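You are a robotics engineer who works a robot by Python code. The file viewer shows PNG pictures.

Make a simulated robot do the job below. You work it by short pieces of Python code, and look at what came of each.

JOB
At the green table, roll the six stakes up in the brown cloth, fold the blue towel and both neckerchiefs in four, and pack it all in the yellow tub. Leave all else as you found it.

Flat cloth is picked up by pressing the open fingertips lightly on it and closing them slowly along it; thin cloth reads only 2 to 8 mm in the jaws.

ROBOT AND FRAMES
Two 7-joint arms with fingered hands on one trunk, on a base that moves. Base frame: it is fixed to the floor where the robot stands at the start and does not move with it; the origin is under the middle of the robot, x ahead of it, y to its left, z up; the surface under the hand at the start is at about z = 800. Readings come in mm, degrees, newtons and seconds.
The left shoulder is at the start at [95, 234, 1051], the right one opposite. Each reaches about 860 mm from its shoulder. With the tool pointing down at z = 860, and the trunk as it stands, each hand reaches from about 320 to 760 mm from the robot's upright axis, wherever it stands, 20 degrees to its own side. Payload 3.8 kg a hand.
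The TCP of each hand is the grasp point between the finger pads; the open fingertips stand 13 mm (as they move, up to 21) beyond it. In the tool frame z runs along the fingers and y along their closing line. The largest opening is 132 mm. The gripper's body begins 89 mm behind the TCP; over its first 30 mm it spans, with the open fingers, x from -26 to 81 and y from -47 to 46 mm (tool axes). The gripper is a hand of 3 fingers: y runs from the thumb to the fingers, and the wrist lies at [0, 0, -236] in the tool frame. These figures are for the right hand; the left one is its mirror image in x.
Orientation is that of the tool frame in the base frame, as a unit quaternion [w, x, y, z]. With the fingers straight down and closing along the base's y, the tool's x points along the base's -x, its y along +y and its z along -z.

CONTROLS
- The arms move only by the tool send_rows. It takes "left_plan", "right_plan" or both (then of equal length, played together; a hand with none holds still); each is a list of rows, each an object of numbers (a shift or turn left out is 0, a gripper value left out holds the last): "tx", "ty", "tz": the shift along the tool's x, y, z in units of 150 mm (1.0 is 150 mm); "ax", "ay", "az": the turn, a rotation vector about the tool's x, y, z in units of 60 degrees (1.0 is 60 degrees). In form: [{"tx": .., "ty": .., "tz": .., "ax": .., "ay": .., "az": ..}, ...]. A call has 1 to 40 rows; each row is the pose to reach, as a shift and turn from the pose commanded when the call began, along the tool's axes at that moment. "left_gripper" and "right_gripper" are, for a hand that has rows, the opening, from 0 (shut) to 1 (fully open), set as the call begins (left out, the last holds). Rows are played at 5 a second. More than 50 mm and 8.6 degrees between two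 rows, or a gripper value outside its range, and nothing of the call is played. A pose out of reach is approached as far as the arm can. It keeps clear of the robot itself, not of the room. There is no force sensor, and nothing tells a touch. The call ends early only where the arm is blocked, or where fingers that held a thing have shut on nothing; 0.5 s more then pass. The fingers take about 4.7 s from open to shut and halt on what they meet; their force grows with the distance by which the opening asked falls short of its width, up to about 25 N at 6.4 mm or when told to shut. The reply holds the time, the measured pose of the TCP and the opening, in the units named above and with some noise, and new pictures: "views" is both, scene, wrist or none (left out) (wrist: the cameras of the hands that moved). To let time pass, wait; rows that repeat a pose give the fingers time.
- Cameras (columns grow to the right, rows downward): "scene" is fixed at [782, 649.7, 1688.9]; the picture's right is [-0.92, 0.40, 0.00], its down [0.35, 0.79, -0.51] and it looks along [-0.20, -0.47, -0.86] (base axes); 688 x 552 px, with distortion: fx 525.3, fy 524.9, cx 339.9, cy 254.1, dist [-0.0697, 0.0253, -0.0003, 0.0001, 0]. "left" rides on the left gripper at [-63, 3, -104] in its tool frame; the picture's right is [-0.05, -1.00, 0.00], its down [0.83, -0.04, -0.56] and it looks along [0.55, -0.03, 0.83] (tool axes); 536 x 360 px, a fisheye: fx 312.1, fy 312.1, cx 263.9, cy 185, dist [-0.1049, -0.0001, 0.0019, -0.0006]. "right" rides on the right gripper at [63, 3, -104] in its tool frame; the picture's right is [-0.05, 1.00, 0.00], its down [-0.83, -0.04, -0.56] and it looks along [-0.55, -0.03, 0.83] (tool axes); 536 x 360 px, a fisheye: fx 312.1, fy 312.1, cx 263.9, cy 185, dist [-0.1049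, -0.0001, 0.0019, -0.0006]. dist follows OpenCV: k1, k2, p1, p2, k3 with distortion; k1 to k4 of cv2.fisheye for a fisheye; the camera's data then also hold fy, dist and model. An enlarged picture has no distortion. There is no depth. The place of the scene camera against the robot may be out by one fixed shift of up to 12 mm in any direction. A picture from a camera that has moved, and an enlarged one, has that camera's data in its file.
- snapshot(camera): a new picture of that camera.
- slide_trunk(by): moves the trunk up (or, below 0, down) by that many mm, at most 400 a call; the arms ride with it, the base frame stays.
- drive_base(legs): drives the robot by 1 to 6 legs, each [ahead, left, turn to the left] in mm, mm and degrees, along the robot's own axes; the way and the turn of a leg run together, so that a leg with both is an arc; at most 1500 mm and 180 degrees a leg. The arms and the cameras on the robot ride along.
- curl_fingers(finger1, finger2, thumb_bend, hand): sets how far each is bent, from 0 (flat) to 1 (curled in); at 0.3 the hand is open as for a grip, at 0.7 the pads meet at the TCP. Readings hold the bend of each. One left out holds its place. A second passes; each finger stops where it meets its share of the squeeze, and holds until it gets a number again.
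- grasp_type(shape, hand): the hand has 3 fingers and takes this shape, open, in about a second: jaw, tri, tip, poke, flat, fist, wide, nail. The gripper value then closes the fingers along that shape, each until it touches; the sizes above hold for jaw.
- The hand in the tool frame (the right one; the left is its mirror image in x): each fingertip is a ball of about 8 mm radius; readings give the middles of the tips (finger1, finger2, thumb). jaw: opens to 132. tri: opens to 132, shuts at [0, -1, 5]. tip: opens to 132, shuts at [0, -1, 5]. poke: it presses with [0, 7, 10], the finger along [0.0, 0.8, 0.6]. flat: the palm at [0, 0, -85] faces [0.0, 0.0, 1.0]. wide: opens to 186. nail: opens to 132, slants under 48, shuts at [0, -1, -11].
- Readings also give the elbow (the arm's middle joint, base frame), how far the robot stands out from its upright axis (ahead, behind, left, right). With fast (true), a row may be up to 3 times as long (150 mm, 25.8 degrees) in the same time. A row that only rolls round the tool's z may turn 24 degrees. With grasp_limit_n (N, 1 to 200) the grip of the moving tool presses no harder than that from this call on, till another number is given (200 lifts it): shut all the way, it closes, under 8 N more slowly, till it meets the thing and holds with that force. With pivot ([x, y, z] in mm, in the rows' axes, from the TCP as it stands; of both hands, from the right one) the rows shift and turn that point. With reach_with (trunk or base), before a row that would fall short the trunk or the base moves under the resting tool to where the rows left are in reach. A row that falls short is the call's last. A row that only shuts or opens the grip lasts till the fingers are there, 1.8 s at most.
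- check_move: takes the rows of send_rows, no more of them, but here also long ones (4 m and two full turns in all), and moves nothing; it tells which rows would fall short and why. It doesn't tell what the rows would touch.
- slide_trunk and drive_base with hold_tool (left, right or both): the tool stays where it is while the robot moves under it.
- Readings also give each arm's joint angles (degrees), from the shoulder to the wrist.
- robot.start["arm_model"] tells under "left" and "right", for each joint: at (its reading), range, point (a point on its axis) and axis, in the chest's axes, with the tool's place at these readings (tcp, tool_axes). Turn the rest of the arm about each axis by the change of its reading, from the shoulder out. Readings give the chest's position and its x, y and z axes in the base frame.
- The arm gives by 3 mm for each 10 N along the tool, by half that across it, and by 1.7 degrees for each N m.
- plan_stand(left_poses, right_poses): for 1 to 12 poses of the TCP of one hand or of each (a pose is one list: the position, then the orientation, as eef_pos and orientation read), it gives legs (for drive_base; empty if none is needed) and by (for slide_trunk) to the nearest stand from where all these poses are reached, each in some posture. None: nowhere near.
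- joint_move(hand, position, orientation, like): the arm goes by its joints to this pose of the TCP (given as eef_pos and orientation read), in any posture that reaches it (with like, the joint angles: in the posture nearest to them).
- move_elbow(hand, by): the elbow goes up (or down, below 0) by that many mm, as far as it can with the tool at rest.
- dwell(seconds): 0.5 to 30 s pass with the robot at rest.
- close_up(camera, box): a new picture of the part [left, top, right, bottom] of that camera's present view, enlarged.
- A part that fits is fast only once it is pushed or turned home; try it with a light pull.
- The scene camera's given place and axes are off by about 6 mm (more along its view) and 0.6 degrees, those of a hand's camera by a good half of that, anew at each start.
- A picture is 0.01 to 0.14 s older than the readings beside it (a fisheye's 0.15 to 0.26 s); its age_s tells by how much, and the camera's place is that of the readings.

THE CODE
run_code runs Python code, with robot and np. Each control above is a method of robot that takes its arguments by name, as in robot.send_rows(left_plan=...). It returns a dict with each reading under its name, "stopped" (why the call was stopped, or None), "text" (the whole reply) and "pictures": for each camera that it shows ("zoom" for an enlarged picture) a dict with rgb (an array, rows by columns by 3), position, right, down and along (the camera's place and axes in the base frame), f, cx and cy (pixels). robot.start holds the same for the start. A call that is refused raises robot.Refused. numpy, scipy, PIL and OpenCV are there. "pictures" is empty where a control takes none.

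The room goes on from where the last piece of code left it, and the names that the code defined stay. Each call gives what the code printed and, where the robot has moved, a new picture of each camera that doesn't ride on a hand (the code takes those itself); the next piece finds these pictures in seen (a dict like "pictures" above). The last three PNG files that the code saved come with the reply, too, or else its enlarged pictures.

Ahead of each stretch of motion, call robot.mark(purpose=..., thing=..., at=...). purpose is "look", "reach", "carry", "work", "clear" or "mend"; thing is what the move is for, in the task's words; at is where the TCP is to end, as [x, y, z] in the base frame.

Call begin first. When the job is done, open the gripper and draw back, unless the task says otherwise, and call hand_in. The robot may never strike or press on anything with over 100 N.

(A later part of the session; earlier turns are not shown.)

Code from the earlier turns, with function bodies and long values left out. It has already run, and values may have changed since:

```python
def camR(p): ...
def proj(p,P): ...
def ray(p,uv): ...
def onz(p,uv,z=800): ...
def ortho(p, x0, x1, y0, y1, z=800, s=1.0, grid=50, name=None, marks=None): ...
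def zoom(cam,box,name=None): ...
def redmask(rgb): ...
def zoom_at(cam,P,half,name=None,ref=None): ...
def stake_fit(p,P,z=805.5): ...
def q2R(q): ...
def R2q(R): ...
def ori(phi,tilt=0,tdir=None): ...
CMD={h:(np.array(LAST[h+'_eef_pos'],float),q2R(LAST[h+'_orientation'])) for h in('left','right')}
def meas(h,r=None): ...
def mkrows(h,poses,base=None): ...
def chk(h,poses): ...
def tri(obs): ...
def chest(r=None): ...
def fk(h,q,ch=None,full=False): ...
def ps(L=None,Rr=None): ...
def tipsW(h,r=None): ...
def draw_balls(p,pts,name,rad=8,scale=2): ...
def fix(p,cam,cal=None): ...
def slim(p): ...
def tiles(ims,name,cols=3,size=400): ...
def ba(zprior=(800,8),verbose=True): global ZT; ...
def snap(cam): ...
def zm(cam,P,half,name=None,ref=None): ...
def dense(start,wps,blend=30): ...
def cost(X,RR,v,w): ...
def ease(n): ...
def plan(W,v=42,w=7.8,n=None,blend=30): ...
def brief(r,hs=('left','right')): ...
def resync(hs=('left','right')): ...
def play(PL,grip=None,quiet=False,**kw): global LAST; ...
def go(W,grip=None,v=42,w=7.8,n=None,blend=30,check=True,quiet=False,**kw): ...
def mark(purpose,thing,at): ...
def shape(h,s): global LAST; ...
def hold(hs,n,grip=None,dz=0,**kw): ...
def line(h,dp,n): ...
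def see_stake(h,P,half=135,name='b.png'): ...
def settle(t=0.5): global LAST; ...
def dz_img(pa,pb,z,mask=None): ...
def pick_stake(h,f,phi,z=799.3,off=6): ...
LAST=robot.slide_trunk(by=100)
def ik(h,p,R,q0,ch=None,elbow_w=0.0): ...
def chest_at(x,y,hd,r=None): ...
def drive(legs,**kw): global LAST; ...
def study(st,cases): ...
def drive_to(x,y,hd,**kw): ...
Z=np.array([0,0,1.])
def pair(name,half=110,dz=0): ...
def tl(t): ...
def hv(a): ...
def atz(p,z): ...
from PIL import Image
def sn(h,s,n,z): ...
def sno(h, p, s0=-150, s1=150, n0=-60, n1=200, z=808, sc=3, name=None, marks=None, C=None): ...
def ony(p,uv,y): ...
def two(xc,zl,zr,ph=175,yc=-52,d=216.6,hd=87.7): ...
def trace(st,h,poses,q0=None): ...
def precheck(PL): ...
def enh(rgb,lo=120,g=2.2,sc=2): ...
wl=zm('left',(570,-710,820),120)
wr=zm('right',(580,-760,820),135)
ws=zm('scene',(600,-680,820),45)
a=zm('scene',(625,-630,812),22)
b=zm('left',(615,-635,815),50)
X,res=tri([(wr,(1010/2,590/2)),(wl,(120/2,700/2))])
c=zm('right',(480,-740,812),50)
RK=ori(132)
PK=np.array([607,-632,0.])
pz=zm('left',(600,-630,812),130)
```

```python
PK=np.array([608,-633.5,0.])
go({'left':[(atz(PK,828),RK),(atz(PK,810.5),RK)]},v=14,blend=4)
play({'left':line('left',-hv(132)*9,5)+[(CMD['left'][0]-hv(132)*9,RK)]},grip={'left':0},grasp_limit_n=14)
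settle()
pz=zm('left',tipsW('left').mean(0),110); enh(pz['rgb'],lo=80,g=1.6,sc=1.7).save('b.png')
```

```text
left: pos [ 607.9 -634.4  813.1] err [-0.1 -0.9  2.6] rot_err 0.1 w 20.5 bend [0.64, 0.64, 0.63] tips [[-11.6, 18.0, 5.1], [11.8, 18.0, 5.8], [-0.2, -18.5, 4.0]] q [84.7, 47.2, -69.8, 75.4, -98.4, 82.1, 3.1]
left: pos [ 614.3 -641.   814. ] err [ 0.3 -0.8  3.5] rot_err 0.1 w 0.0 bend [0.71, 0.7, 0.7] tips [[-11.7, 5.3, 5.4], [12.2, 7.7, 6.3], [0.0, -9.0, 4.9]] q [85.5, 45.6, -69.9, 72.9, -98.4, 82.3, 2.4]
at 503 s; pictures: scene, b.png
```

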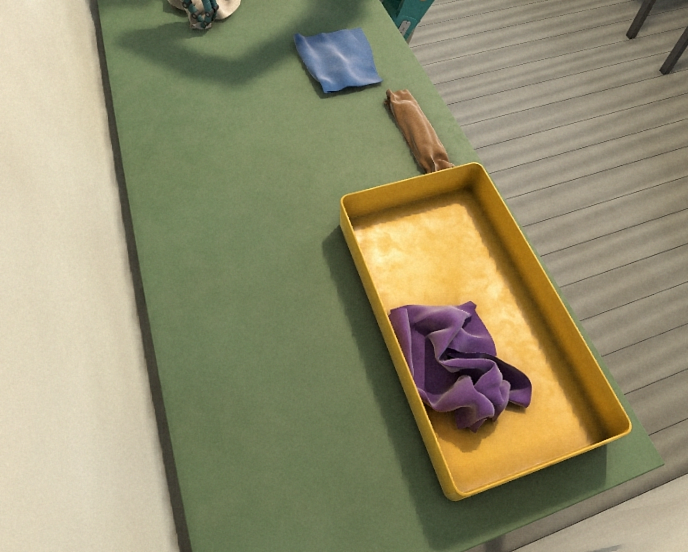

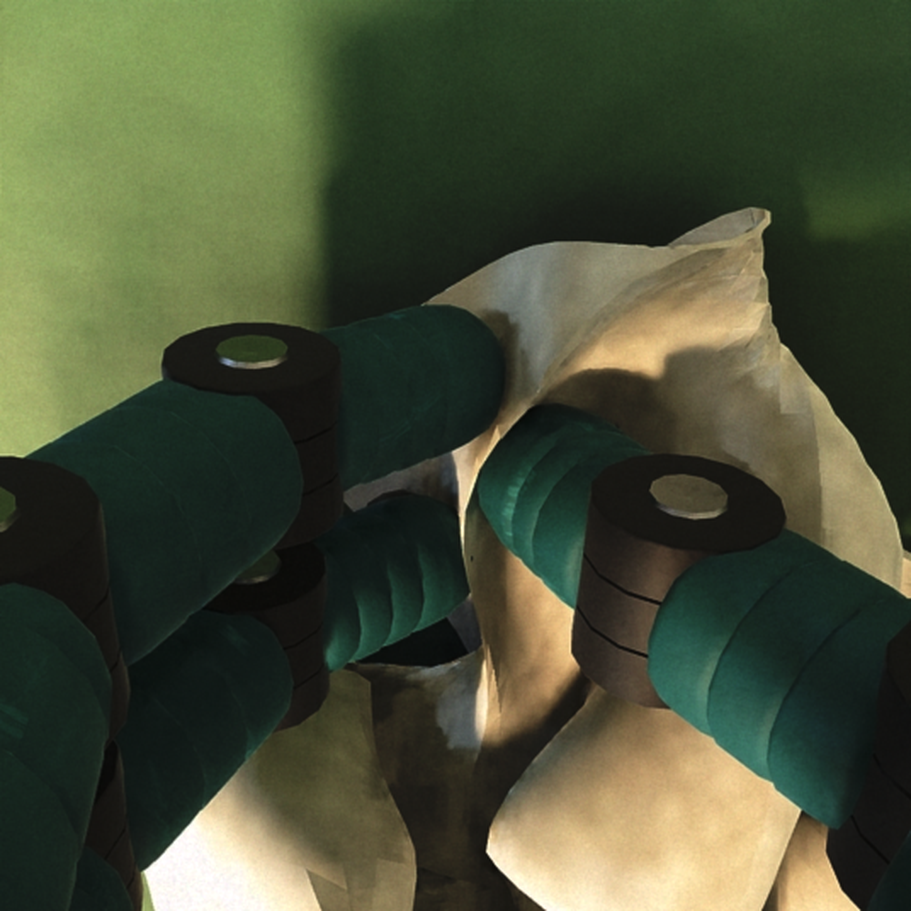

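```python
mark('work','spread the white neckerchief',(470,-660,1140))
go({'left':[((612,-638,860),RK),((560,-635,1000),RK),((470,-660,1140),RK)],'right':[((500,-860,975),ori(176)),((430,-900,1000),ori(176))]},v=34)
settle()
pl_=snap('left'); pr=snap('right')
Image.fromarray(pl_['rgb']).resize((1072,720),Image.LANCZOS).save('l.png')
Image.fromarray(pr['rgb']).resize((1072,720),Image.LANCZOS).save('r.png')
ws=zm('scene',(520,-680,850),70,name='c.png')
```

```text
left: pos [ 470.1 -660.6 1140. ] err [ 0.1 -0.6  0. ] rot_err 0.3 w 0.0 bend [0.71, 0.7, 0.7] tips [[-11.7, 5.3, 5.4], [12.2, 7.7, 6.3], [0.0, -9.0, 4.9]] q [121.0, 63.7, -69.0, 100.8, -64.7, 103.8, 25.8]
right: pos [ 429.7 -900.8  999.7] err [-0.3 -0.8 -0.3] rot_err 0.3 w 30.6 bend [0.61, 0.61, 0.6] tips [[12.2, 22.5, 4.7], [-11.6, 22.6, 4.2], [0.3, -23.6, 4.3]] q [101.3, 55.4, -64.0, 113.2, 99.2, -96.3, -100.5]
at 508 s; pictures: scene, l.png, r.png, c.png
```

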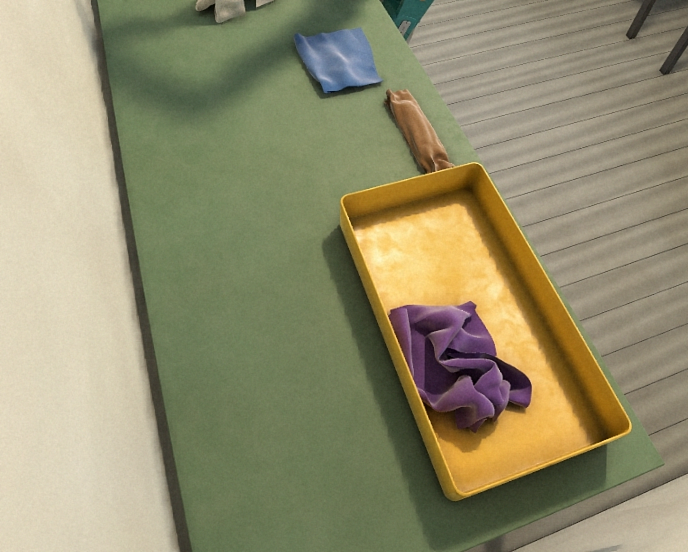

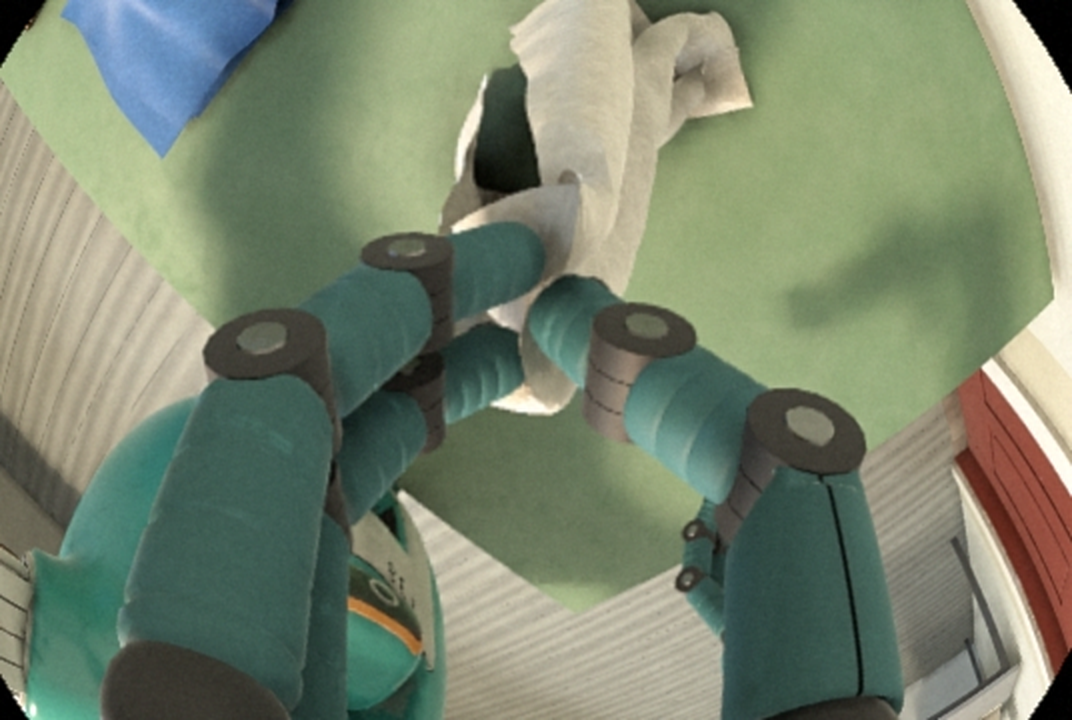

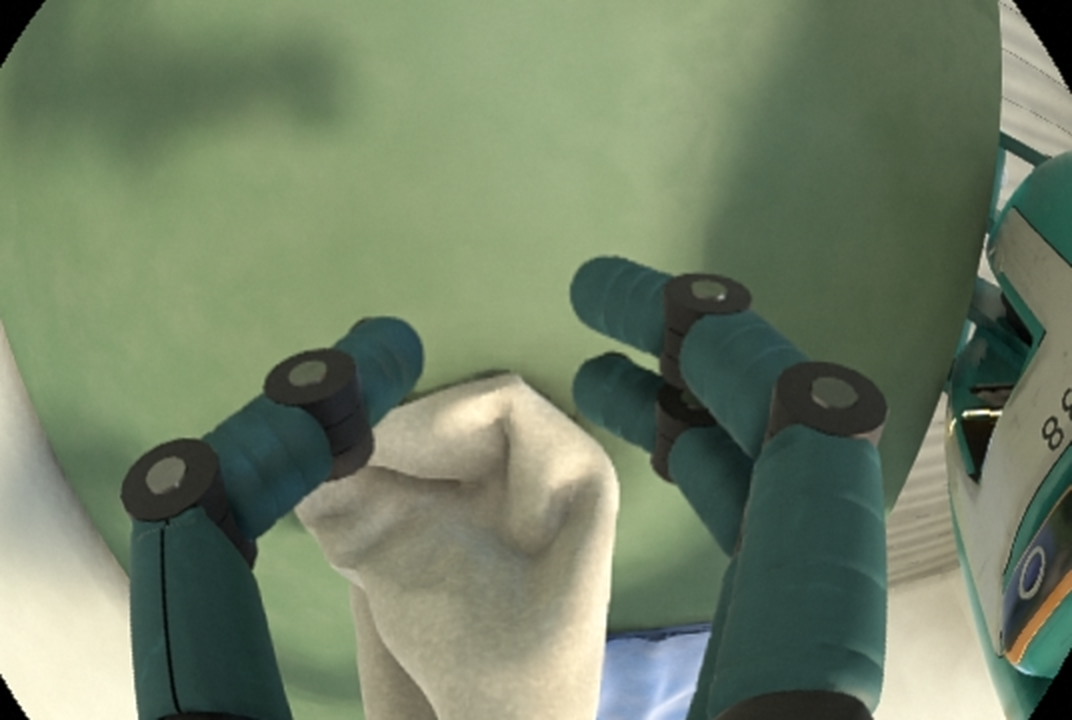

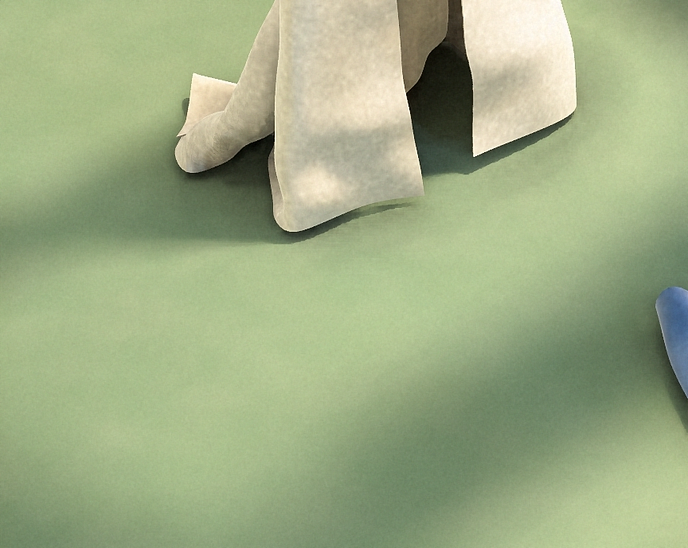

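```python
print('Ka',onz(ws,np.array([[423,196]]),809),'Kb',onz(ws,np.array([[473,156]]),812),'diag',onz(ws,np.array([[192,74]]),806))
print('panel a far end',onz(ws,np.array([[290,231]]),805),'panel b near end',onz(ws,np.array([[576,112]]),803))
wl=zm('left',(520,-640,830),90); enh(wl['rgb'],lo=40,g=1.2,sc=1.7).save('l.png')
ortho(pl_,330,700,-860,-500,z=806,s=2.4,grid=50,name='o.png')
st=LAST['robot x, y, heading']
for t in (50,65):
    print(t,trace(st,'right',[((335,-800,930),ori(130)),((335,-640,900),ori(95)),((450,-610,875),ori(88,t,-2)),((520,-612,870),ori(88,t,-2)),((400,-650,1000),ori(88,20,-2)),((345,-700,1190),ori(88))]))
print(trace(st,'left',[((470,-660,1190),ori(132)),((560,-680,1190),ori(200)),((660,-700,1190),ori(262)),((660,-700,1190),ori(262,20,0))]))
```

```text
Ka [[ 500.2 -627.7  809. ]] Kb [[ 463.7 -646.3  812. ]] diag [[ 586.3 -795.6  806. ]]
panel a far end [[ 576.6 -633.8  805. ]] panel b near end [[ 392.2 -674.5  803. ]]
50 [(0, [100, 38, -71, 124, 90, -92, -28], [370, -1097, 1157]), (0, [105, 9, -74, 97, 86, -90, 8], [376, -936, 1137]), (0, [111, -3, -96, 93, 43, -93, 34], [353, -866, 1143]), (0, [110, -1, -97, 82, 42, -84, 26], [358, -879, 1141]), (0, [116, 14, -70, 100, 79, -97, 17], [374, -941, 1211]), (0, [128, 22, -50, 88, 113, -113, 10], [354, -971, 1300])]
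65 [(0, [100, 38, -71, 124, 90, -92, -28], [370, -1097, 1157]), (0, [105, 9, -74, 97, 86, -90, 8], [376, -936, 1137]), (0, [112, -10, -105, 91, 35, -100, 43], [335, -836, 1134]), (0, [112, -7, -107, 82, 33, -90, 38], [344, -851, 1134]), (0, [115, 13, -69, 100, 78, -99, 16], [375, -940, 1204]), (0, [128, 22, -50, 88, 113, -113, 10], [354, -971, 1300])]
[(0, [126, 62, -68, 94, -62, 109, 24], [359, -406, 1314]), (0, [130, 51, -79, 69, -66, 108, 75], [376, -467, 1325]), (8, [132, 24, -91, 11, -69, 110, 104], [384, -620, 1303]), (37, [133, 19, -79, 4, -88, 105, 101], [373, -649, 1304])]
at 509 s; pictures: l.png, o.png
```

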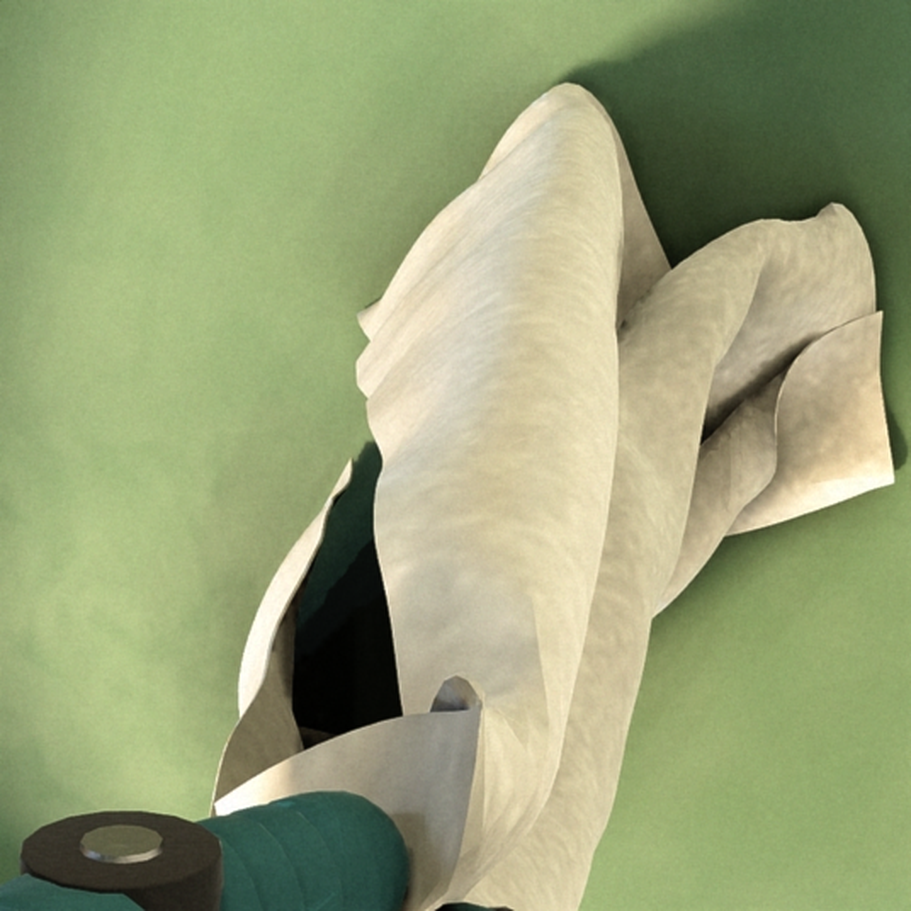

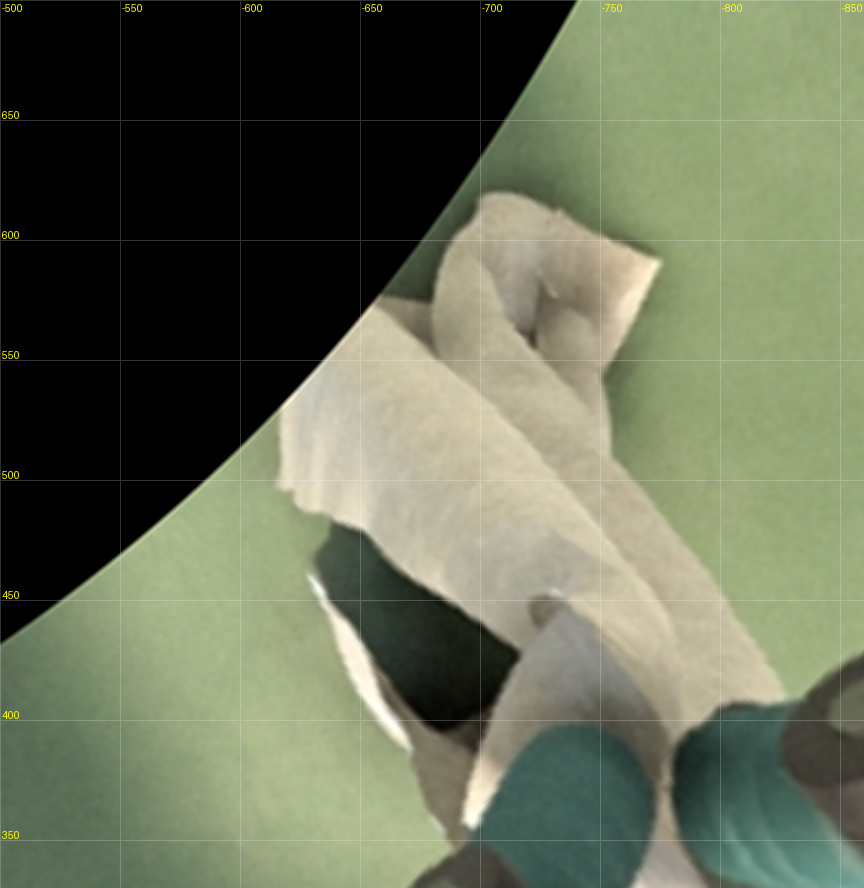

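```python
go({'left':[((484,-682,1131),ori(145)),((535,-745,1062),ori(160)),((580,-800,992),ori(172))],
    'right':[((370,-860,985),ori(150)),((350,-770,950),ori(100))]},v=26)
settle()
pl_=snap('left'); pr=snap('right')
ortho(pr,300,700,-900,-500,z=806,s=2.4,grid=50,name='r.png')
ws=zm('scene',(500,-680,820),60,name='c.png')
```

```text
left: pos [ 580.3 -801.   992. ] err [ 0.3 -1.   0. ] rot_err 0.5 w 0.0 bend [0.71, 0.7, 0.7] tips [[-11.7, 5.3, 5.4], [12.2, 7.7, 6.3], [0.0, -9.0, 4.9]] q [114.4, 33.0, -81.2, 67.3, -78.0, 89.5, 55.5]
right: pos [ 349.8 -770.8  950.2] err [-0.2 -0.8  0.2] rot_err 0.3 w 30.6 bend [0.61, 0.61, 0.6] tips [[12.2, 22.5, 4.7], [-11.6, 22.6, 4.2], [0.3, -23.6, 4.3]] q [106.8, 34.5, -72.7, 117.6, 94.8, -89.1, 0.9]
at 513 s; pictures: scene, r.png, c.png
```

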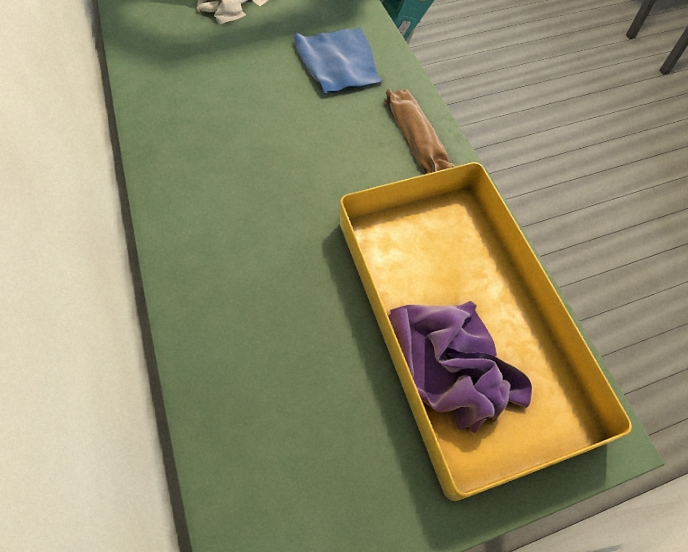

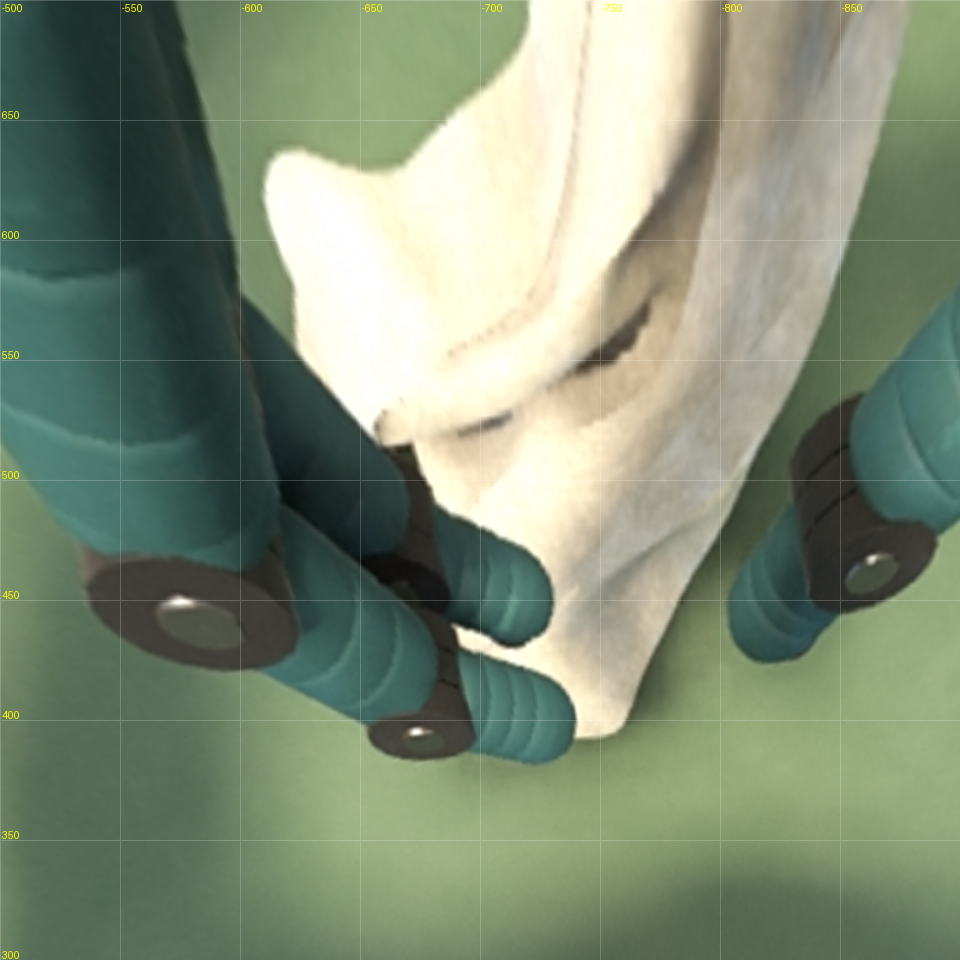

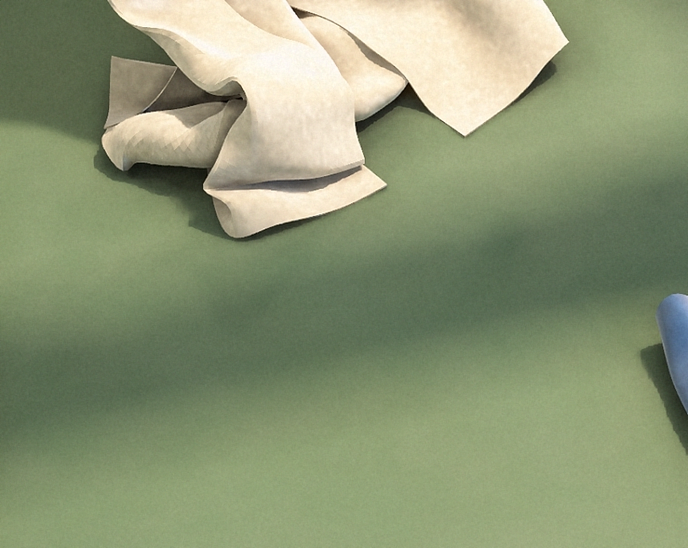

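```python
Kb=onz(ws,np.array([[466,136]]),802)[0]; e1=onz(ws,np.array([[425,103]]),804)[0]; b1=onz(ws,np.array([[530,85]]),805)[0]
print(Kb,e1,b1,[np.degrees(np.arctan2(*(q-Kb)[[1,0]])) for q in (e1,b1)])
ortho(ws,380,560,-780,-600,z=803,s=4,grid=10,name='c.png')
for ph in (35,50):
    P=Kb+[5,4,0]+hv(-60)*20+hv(215)*25
    print(ph,P,chk('right',[(atz(P,880),ori(ph)),(atz(P,813),ori(ph))]))
```

```text
[ 448.2 -660.1  802. ] [ 458.7 -690.4  804. ] [ 406.6 -681.6  805. ] [np.float64(-70.9837912051307), np.float64(-152.6107421253833)]
35 [ 442.8 -687.7  802. ] every row is in reach
right fingertips at the last pose, as now bent (base frame): [[454.0, -665.0, 808.0], [468.0, -685.0, 808.0], [422.0, -702.0, 809.0]]
50 [ 442.8 -687.7  802. ] every row is in reach
right fingertips at the last pose, as now bent (base frame): [[447.0, -663.0, 808.0], [466.0, -678.0, 808.0], [426.0, -707.0, 809.0]]
at 513 s; pictures: scene, c.png
```

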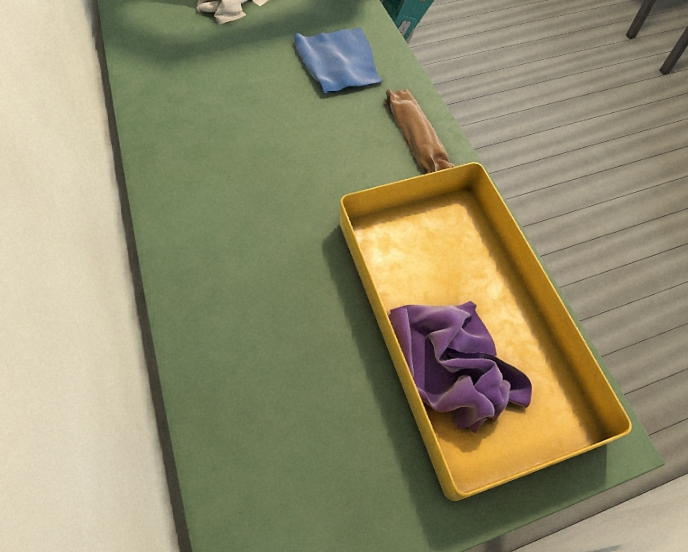

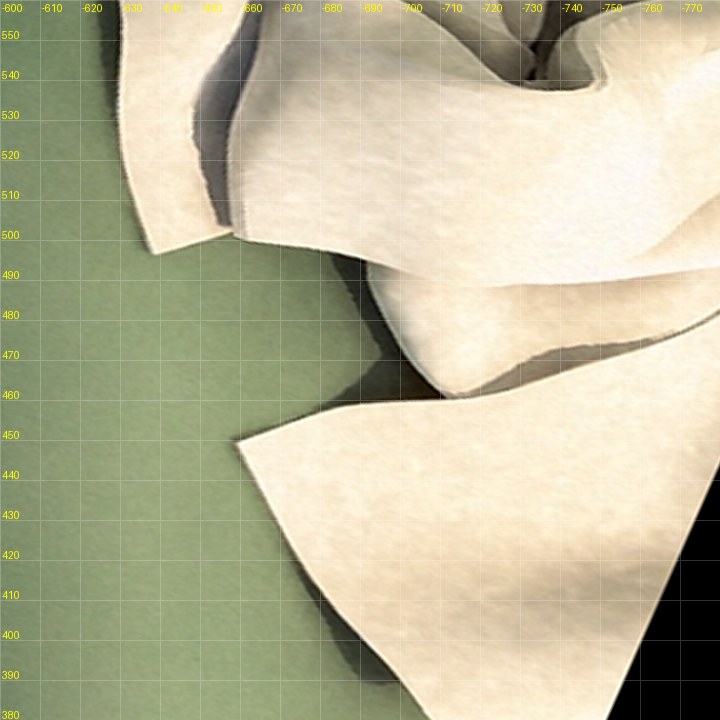

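```python
PK=np.array([438,-684,0.]); RK=ori(25)
mark('reach','second corner of the white neckerchief',atz(PK,813))
go({'right':[((400,-700,915),ori(55)),(atz(PK,866),RK)]},grip={'right':23},v=30)
settle()
pz=zm('right',(440,-680,806),130)
_=ortho(pz,380,500,-750,-630,z=806,s=6,grid=10,name='l.png',marks=list(tipsW('right')))
```

```text
right: pos [ 437.9 -684.7  866. ] err [-0.1 -0.7  0. ] rot_err 0.3 w 23.0 bend [0.63, 0.63, 0.63] tips [[12.4, 19.5, 4.8], [-12.4, 18.9, 4.9], [-0.1, -20.1, 4.1]] q [104.5, 16.3, -80.9, 84.5, 88.3, -82.5, 59.8]
at 516 s; pictures: scene, l.png
```

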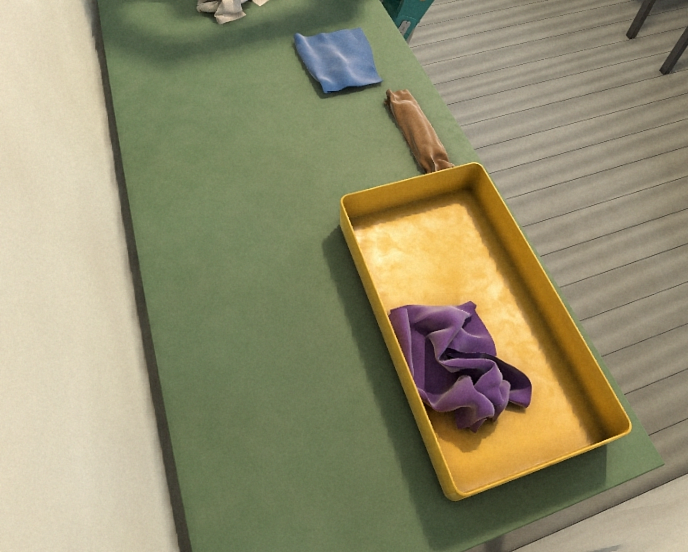

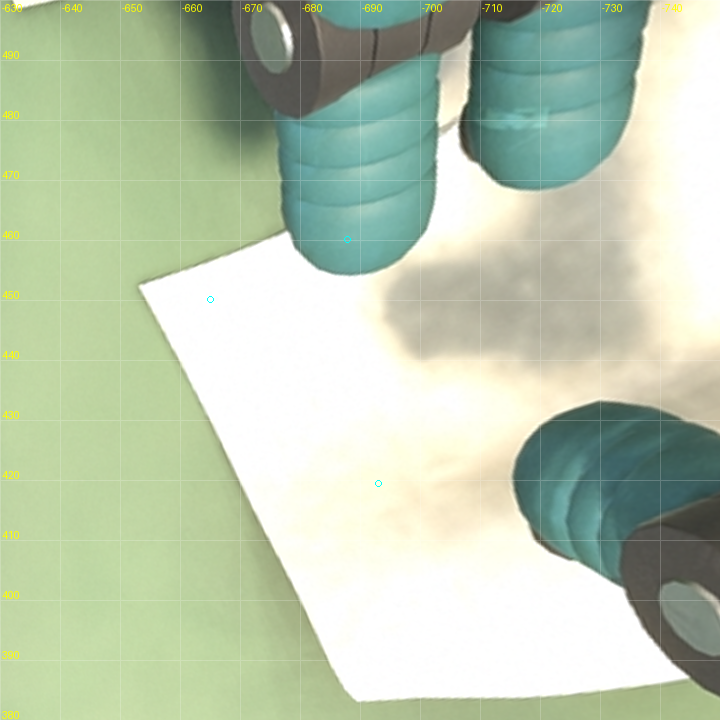

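```python
PK=np.array([439.5,-683,0.])
go({'right':[(atz(PK,830),RK),(atz(PK,813),RK)]},v=14,blend=4)
play({'right':line('right',-hv(25)*9,6)+[(CMD['right'][0]-hv(25)*9,RK)]},grip={'right':0},grasp_limit_n=14)
settle()
pz=zm('right',tipsW('right').mean(0),110); enh(pz['rgb'],lo=80,g=1.6,sc=1.7).save('b.png')
```

```text
right: pos [ 439.3 -684.1  816.3] err [-0.2 -1.1  3.3] rot_err 0.2 w 23.8 bend [0.63, 0.63, 0.63] tips [[12.4, 19.5, 4.8], [-12.4, 18.9, 4.9], [-0.1, -20.1, 4.1]] q [100.1, 13.9, -83.8, 81.3, 84.1, -79.1, 58.5]
right: pos [ 431.  -687.2  815. ] err [-0.3 -0.4  2. ] rot_err 0.1 w 0.0 bend [0.72, 0.73, 0.7] tips [[12.0, 4.6, 3.1], [-11.7, 1.6, 4.1], [-0.4, -1.7, 2.0]] q [99.8, 14.9, -84.0, 84.1, 83.4, -78.9, 60.4]
at 520 s; pictures: scene, b.png
```

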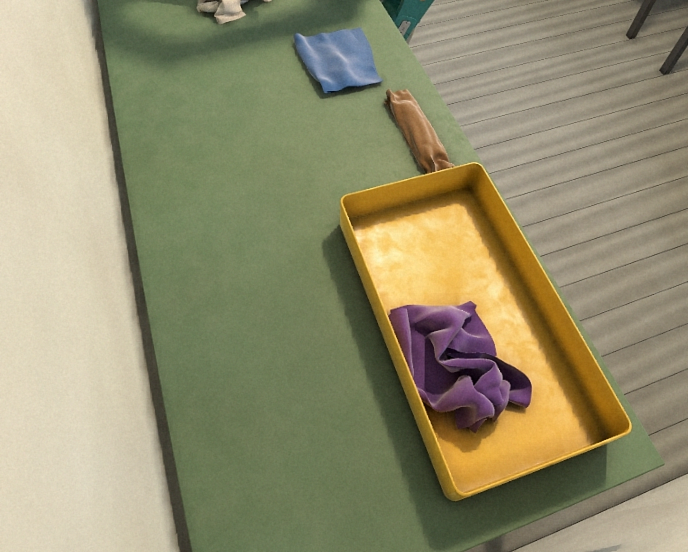

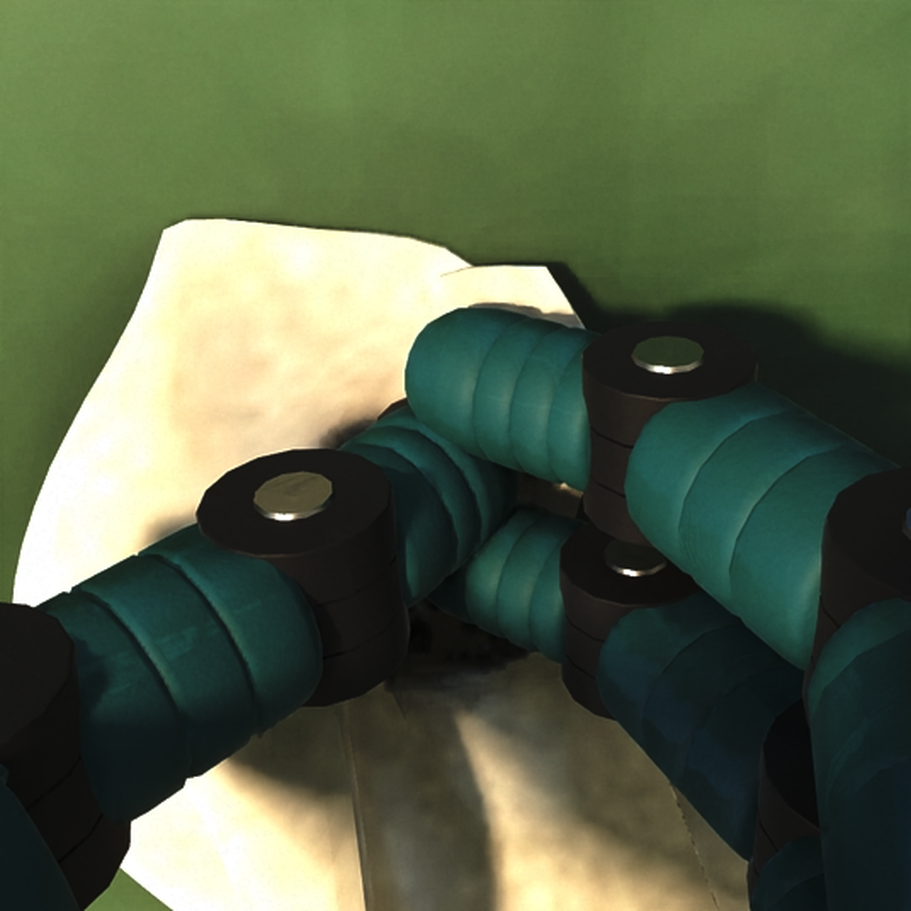

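```python
mark('mend','second corner of the white neckerchief',(430,-688,813))
go({'right':[(atz(CMD['right'][0],830),RK),(atz(CMD['right'][0],858),RK)]},grip={'right':32},v=12)
settle()
pz=zm('right',(430,-685,806),130); enh(pz['rgb'],lo=80,g=1.6,sc=1.7).save('b.png')
_=ortho(pz,370,490,-750,-630,z=806,s=6,grid=10,name='l.png',marks=list(tipsW('right')))
ws=zm('scene',(440,-680,810),35,name='c.png')
```

```text
right: pos [ 431.1 -687.6  858.3] err [-0.2 -0.8  0.3] rot_err 0.1 w 31.9 bend [0.6, 0.6, 0.6] tips [[12.2, 23.4, 5.2], [-11.7, 24.4, 5.0], [0.2, -24.8, 4.1]] q [104.0, 16.9, -81.6, 86.7, 87.4, -81.7, 61.3]
at 522 s; pictures: scene, b.png, l.png, c.png
```

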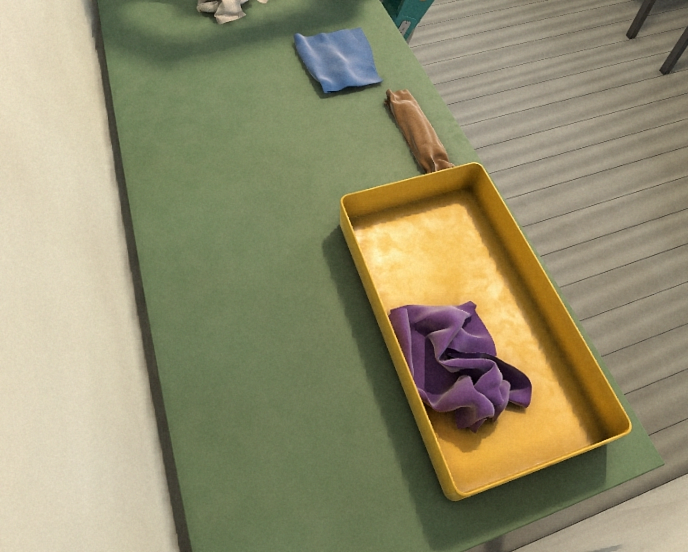

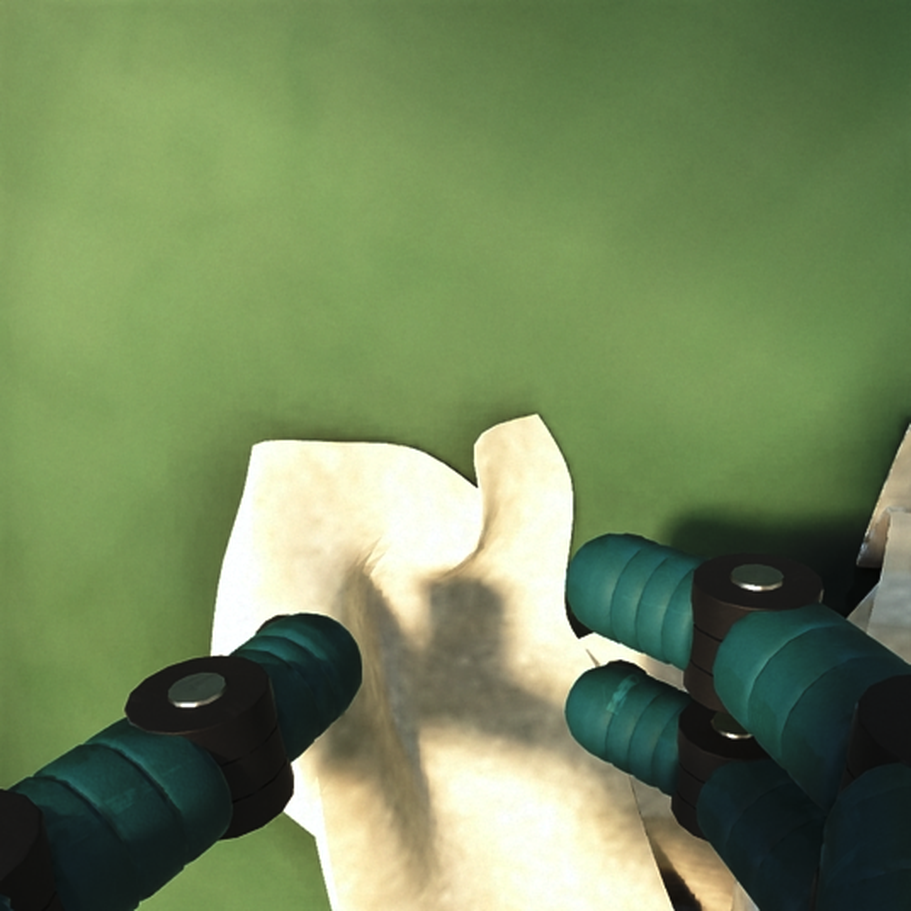

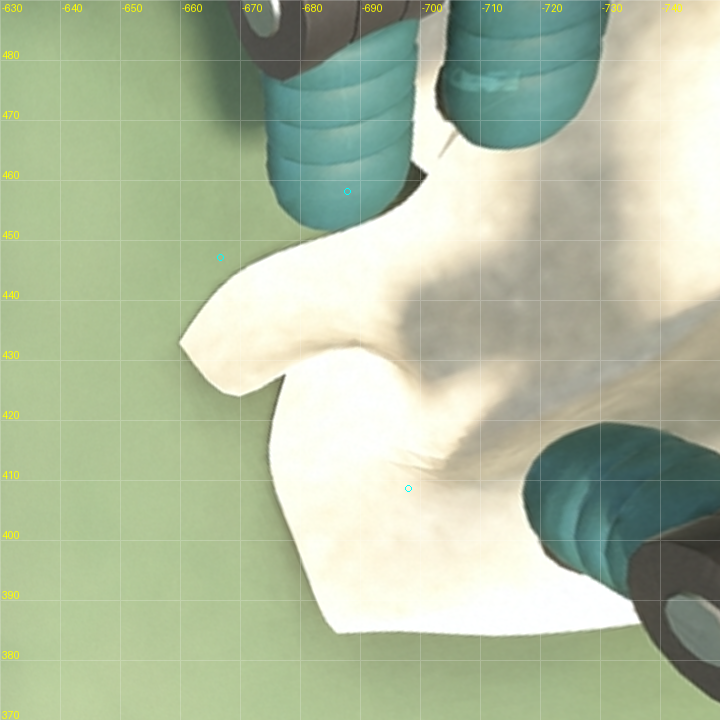

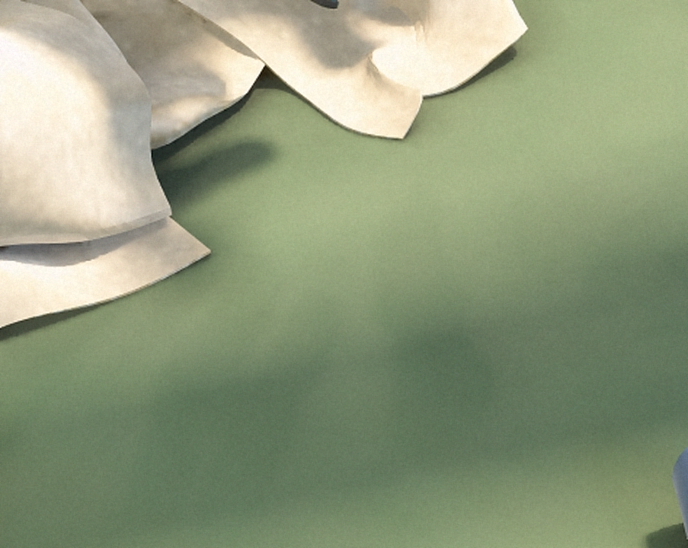

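```python
PK=np.array([419.5,-684.5,0.]); RK=ori(22)
go({'right':[(atz(PK,832),RK),(atz(PK,812.4),RK)]},v=13,blend=4)
hold(['right'],8,{'right':0},grasp_limit_n=14)
settle()
pz=zm('right',tipsW('right').mean(0),110); enh(pz['rgb'],lo=80,g=1.6,sc=1.7).save('b.png')
```

```text
right: pos [ 419.4 -685.3  816.6] err [-0.1 -0.8  4.2] rot_err 0.1 w 32.8 bend [0.61, 0.61, 0.6] tips [[11.7, 23.3, 5.0], [-11.8, 23.0, 5.7], [0.2, -24.8, 4.1]] q [100.2, 14.9, -84.3, 86.4, 83.2, -79.0, 65.9]
right: pos [ 419.5 -684.8  816.5] err [ 0.  -0.3  4.1] rot_err 0.1 w 1.1 bend [0.71, 0.72, 0.68] tips [[11.6, 5.4, 4.5], [-12.3, 2.8, 4.9], [0.1, -12.2, 4.4]] q [100.2, 14.8, -84.3, 86.3, 83.3, -79.0, 65.8]
at 528 s; pictures: scene, b.png
```

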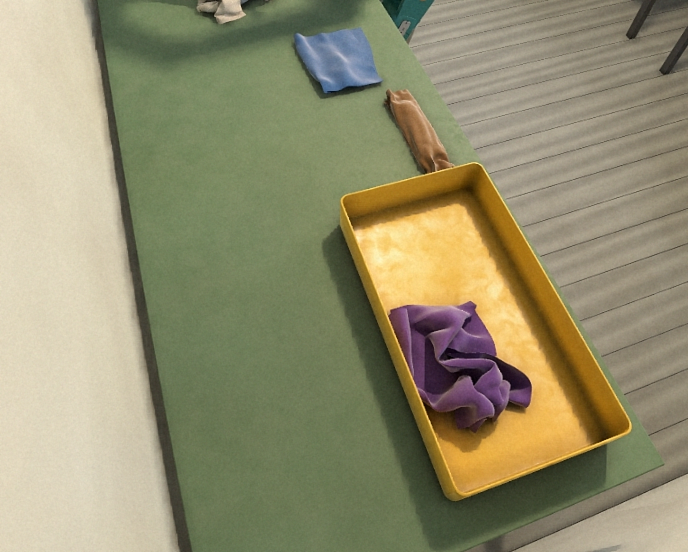

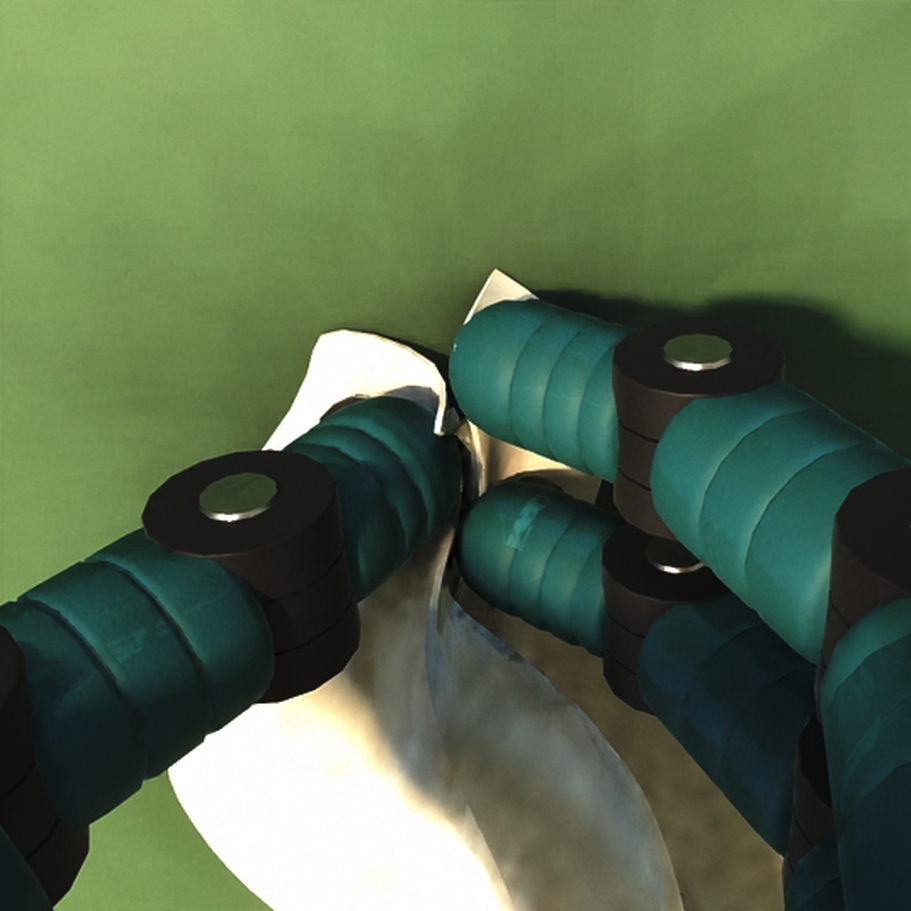

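```python
mark('work','spread the white neckerchief',(400,-960,1180))
go({'right':[(atz(PK,835),RK),((400,-690,900),ori(40))]},v=18)
settle()
pz=zm('right',tipsW('right').mean(0)-Z*20,150); enh(pz['rgb'],lo=80,g=1.6,sc=1.7).save('b.png')
ws=zm('scene',(440,-680,810),45,name='c.png')
Image.fromarray(snap('left')['rgb']).resize((1072,720),Image.LANCZOS).save('l.png')
```

```text
right: pos [ 399.  -690.8  900.1] err [-1.  -0.8  0.1] rot_err 0.1 w 0.7 bend [0.71, 0.72, 0.68] tips [[11.4, 4.6, 4.7], [-11.6, 3.6, 4.8], [0.1, -12.2, 4.4]] q [107.2, 19.5, -78.5, 95.2, 90.3, -85.1, 52.7]
at 532 s; pictures: scene, b.png, c.png, l.png
```

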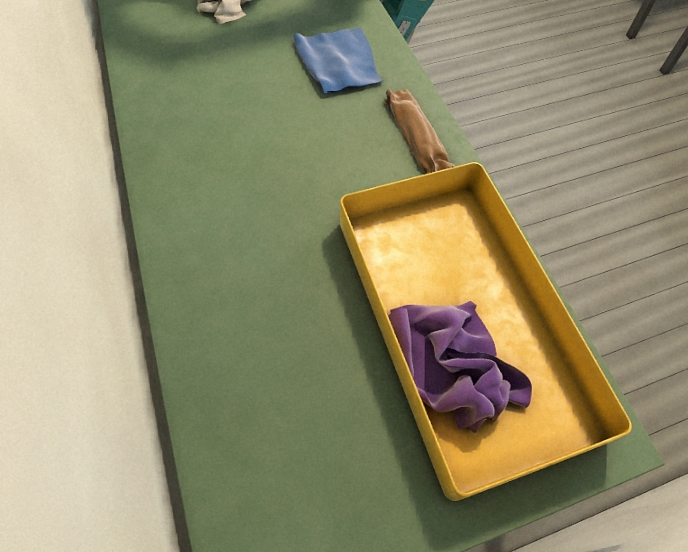

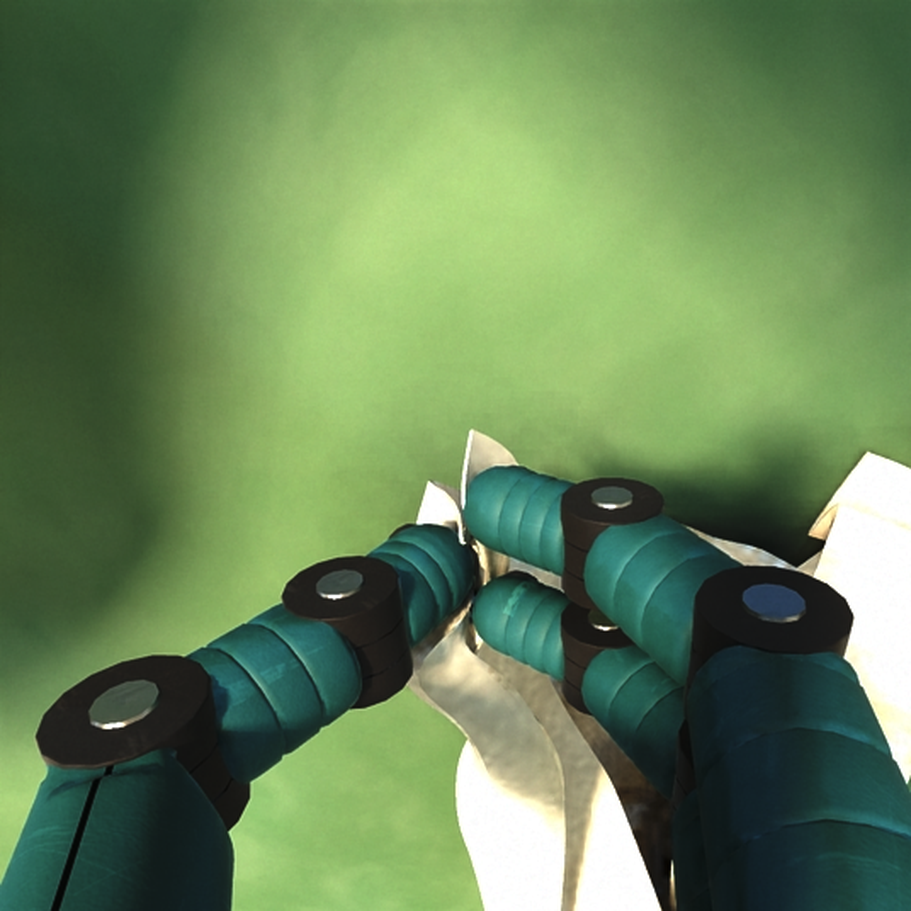

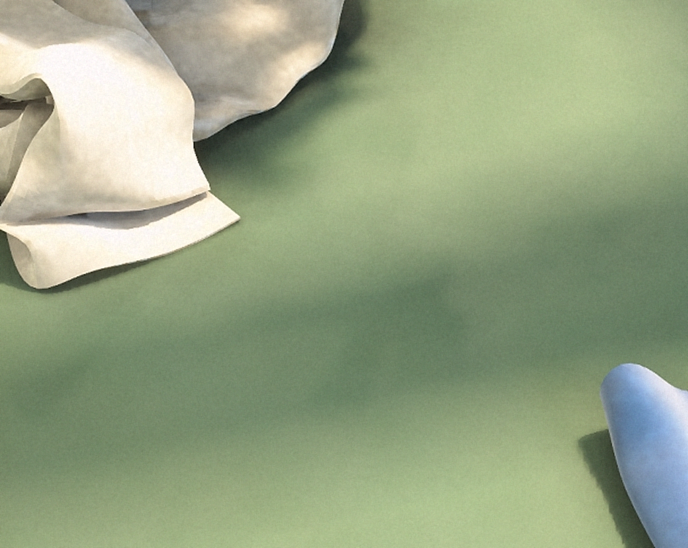

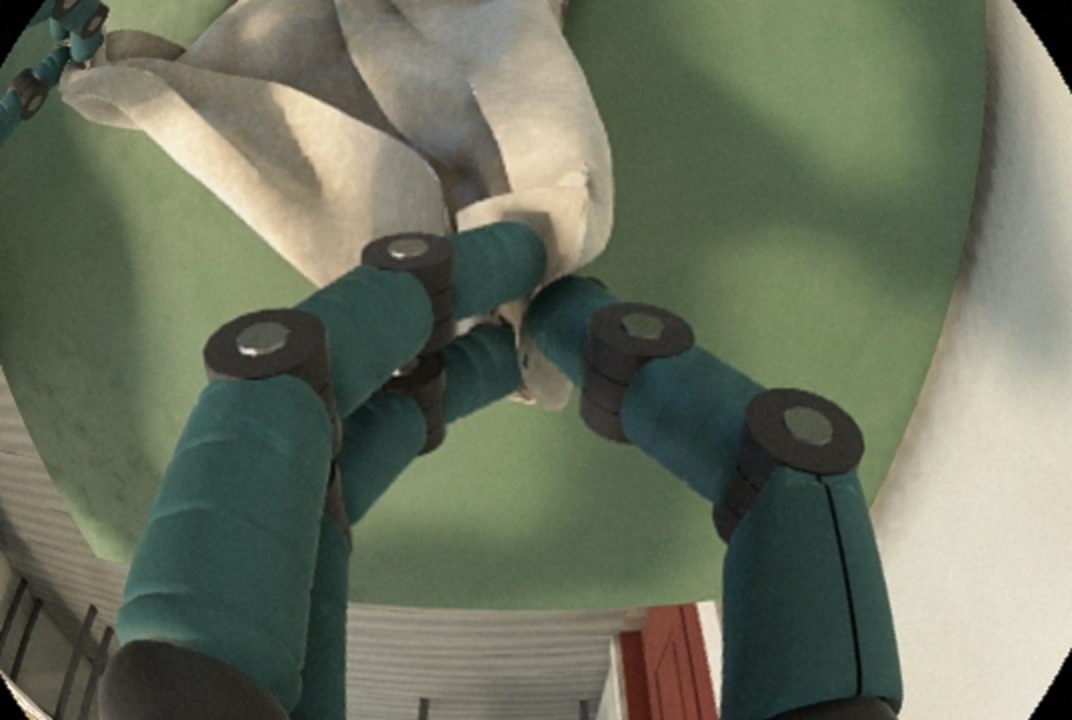

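```python
go({'left':[((565,-735,1020),ori(170)),((480,-675,1080),ori(165))],'right':[((350,-790,980),ori(105)),((452,-935,1082),ori(175))]},v=32)
settle()
Image.fromarray(snap('left')['rgb']).resize((1072,720),Image.LANCZOS).save('l.png')
Image.fromarray(snap('right')['rgb']).resize((1072,720),Image.LANCZOS).save('r.png')
ws=zm('scene',(480,-680,810),70,name='c.png')
```

```text
left: pos [ 480.2 -675.7 1079.6] err [ 0.2 -0.7 -0.4] rot_err 0.2 w 0.0 bend [0.71, 0.7, 0.7] tips [[-11.7, 5.3, 5.4], [12.2, 7.7, 6.3], [0.0, -9.0, 4.9]] q [118.6, 62.2, -75.5, 103.7, -68.3, 95.0, 59.1]
right: pos [ 451.4 -936.1 1081.8] err [-0.6 -1.1 -0.2] rot_err 0.2 w 0.4 bend [0.72, 0.72, 0.68] tips [[12.1, 3.3, 5.2], [-11.6, 3.6, 4.8], [0.3, -11.3, 4.5]] q [110.7, 60.6, -63.9, 104.6, 108.0, -101.9, -108.4]
at 542 s; pictures: scene, l.png, r.png, c.png
```

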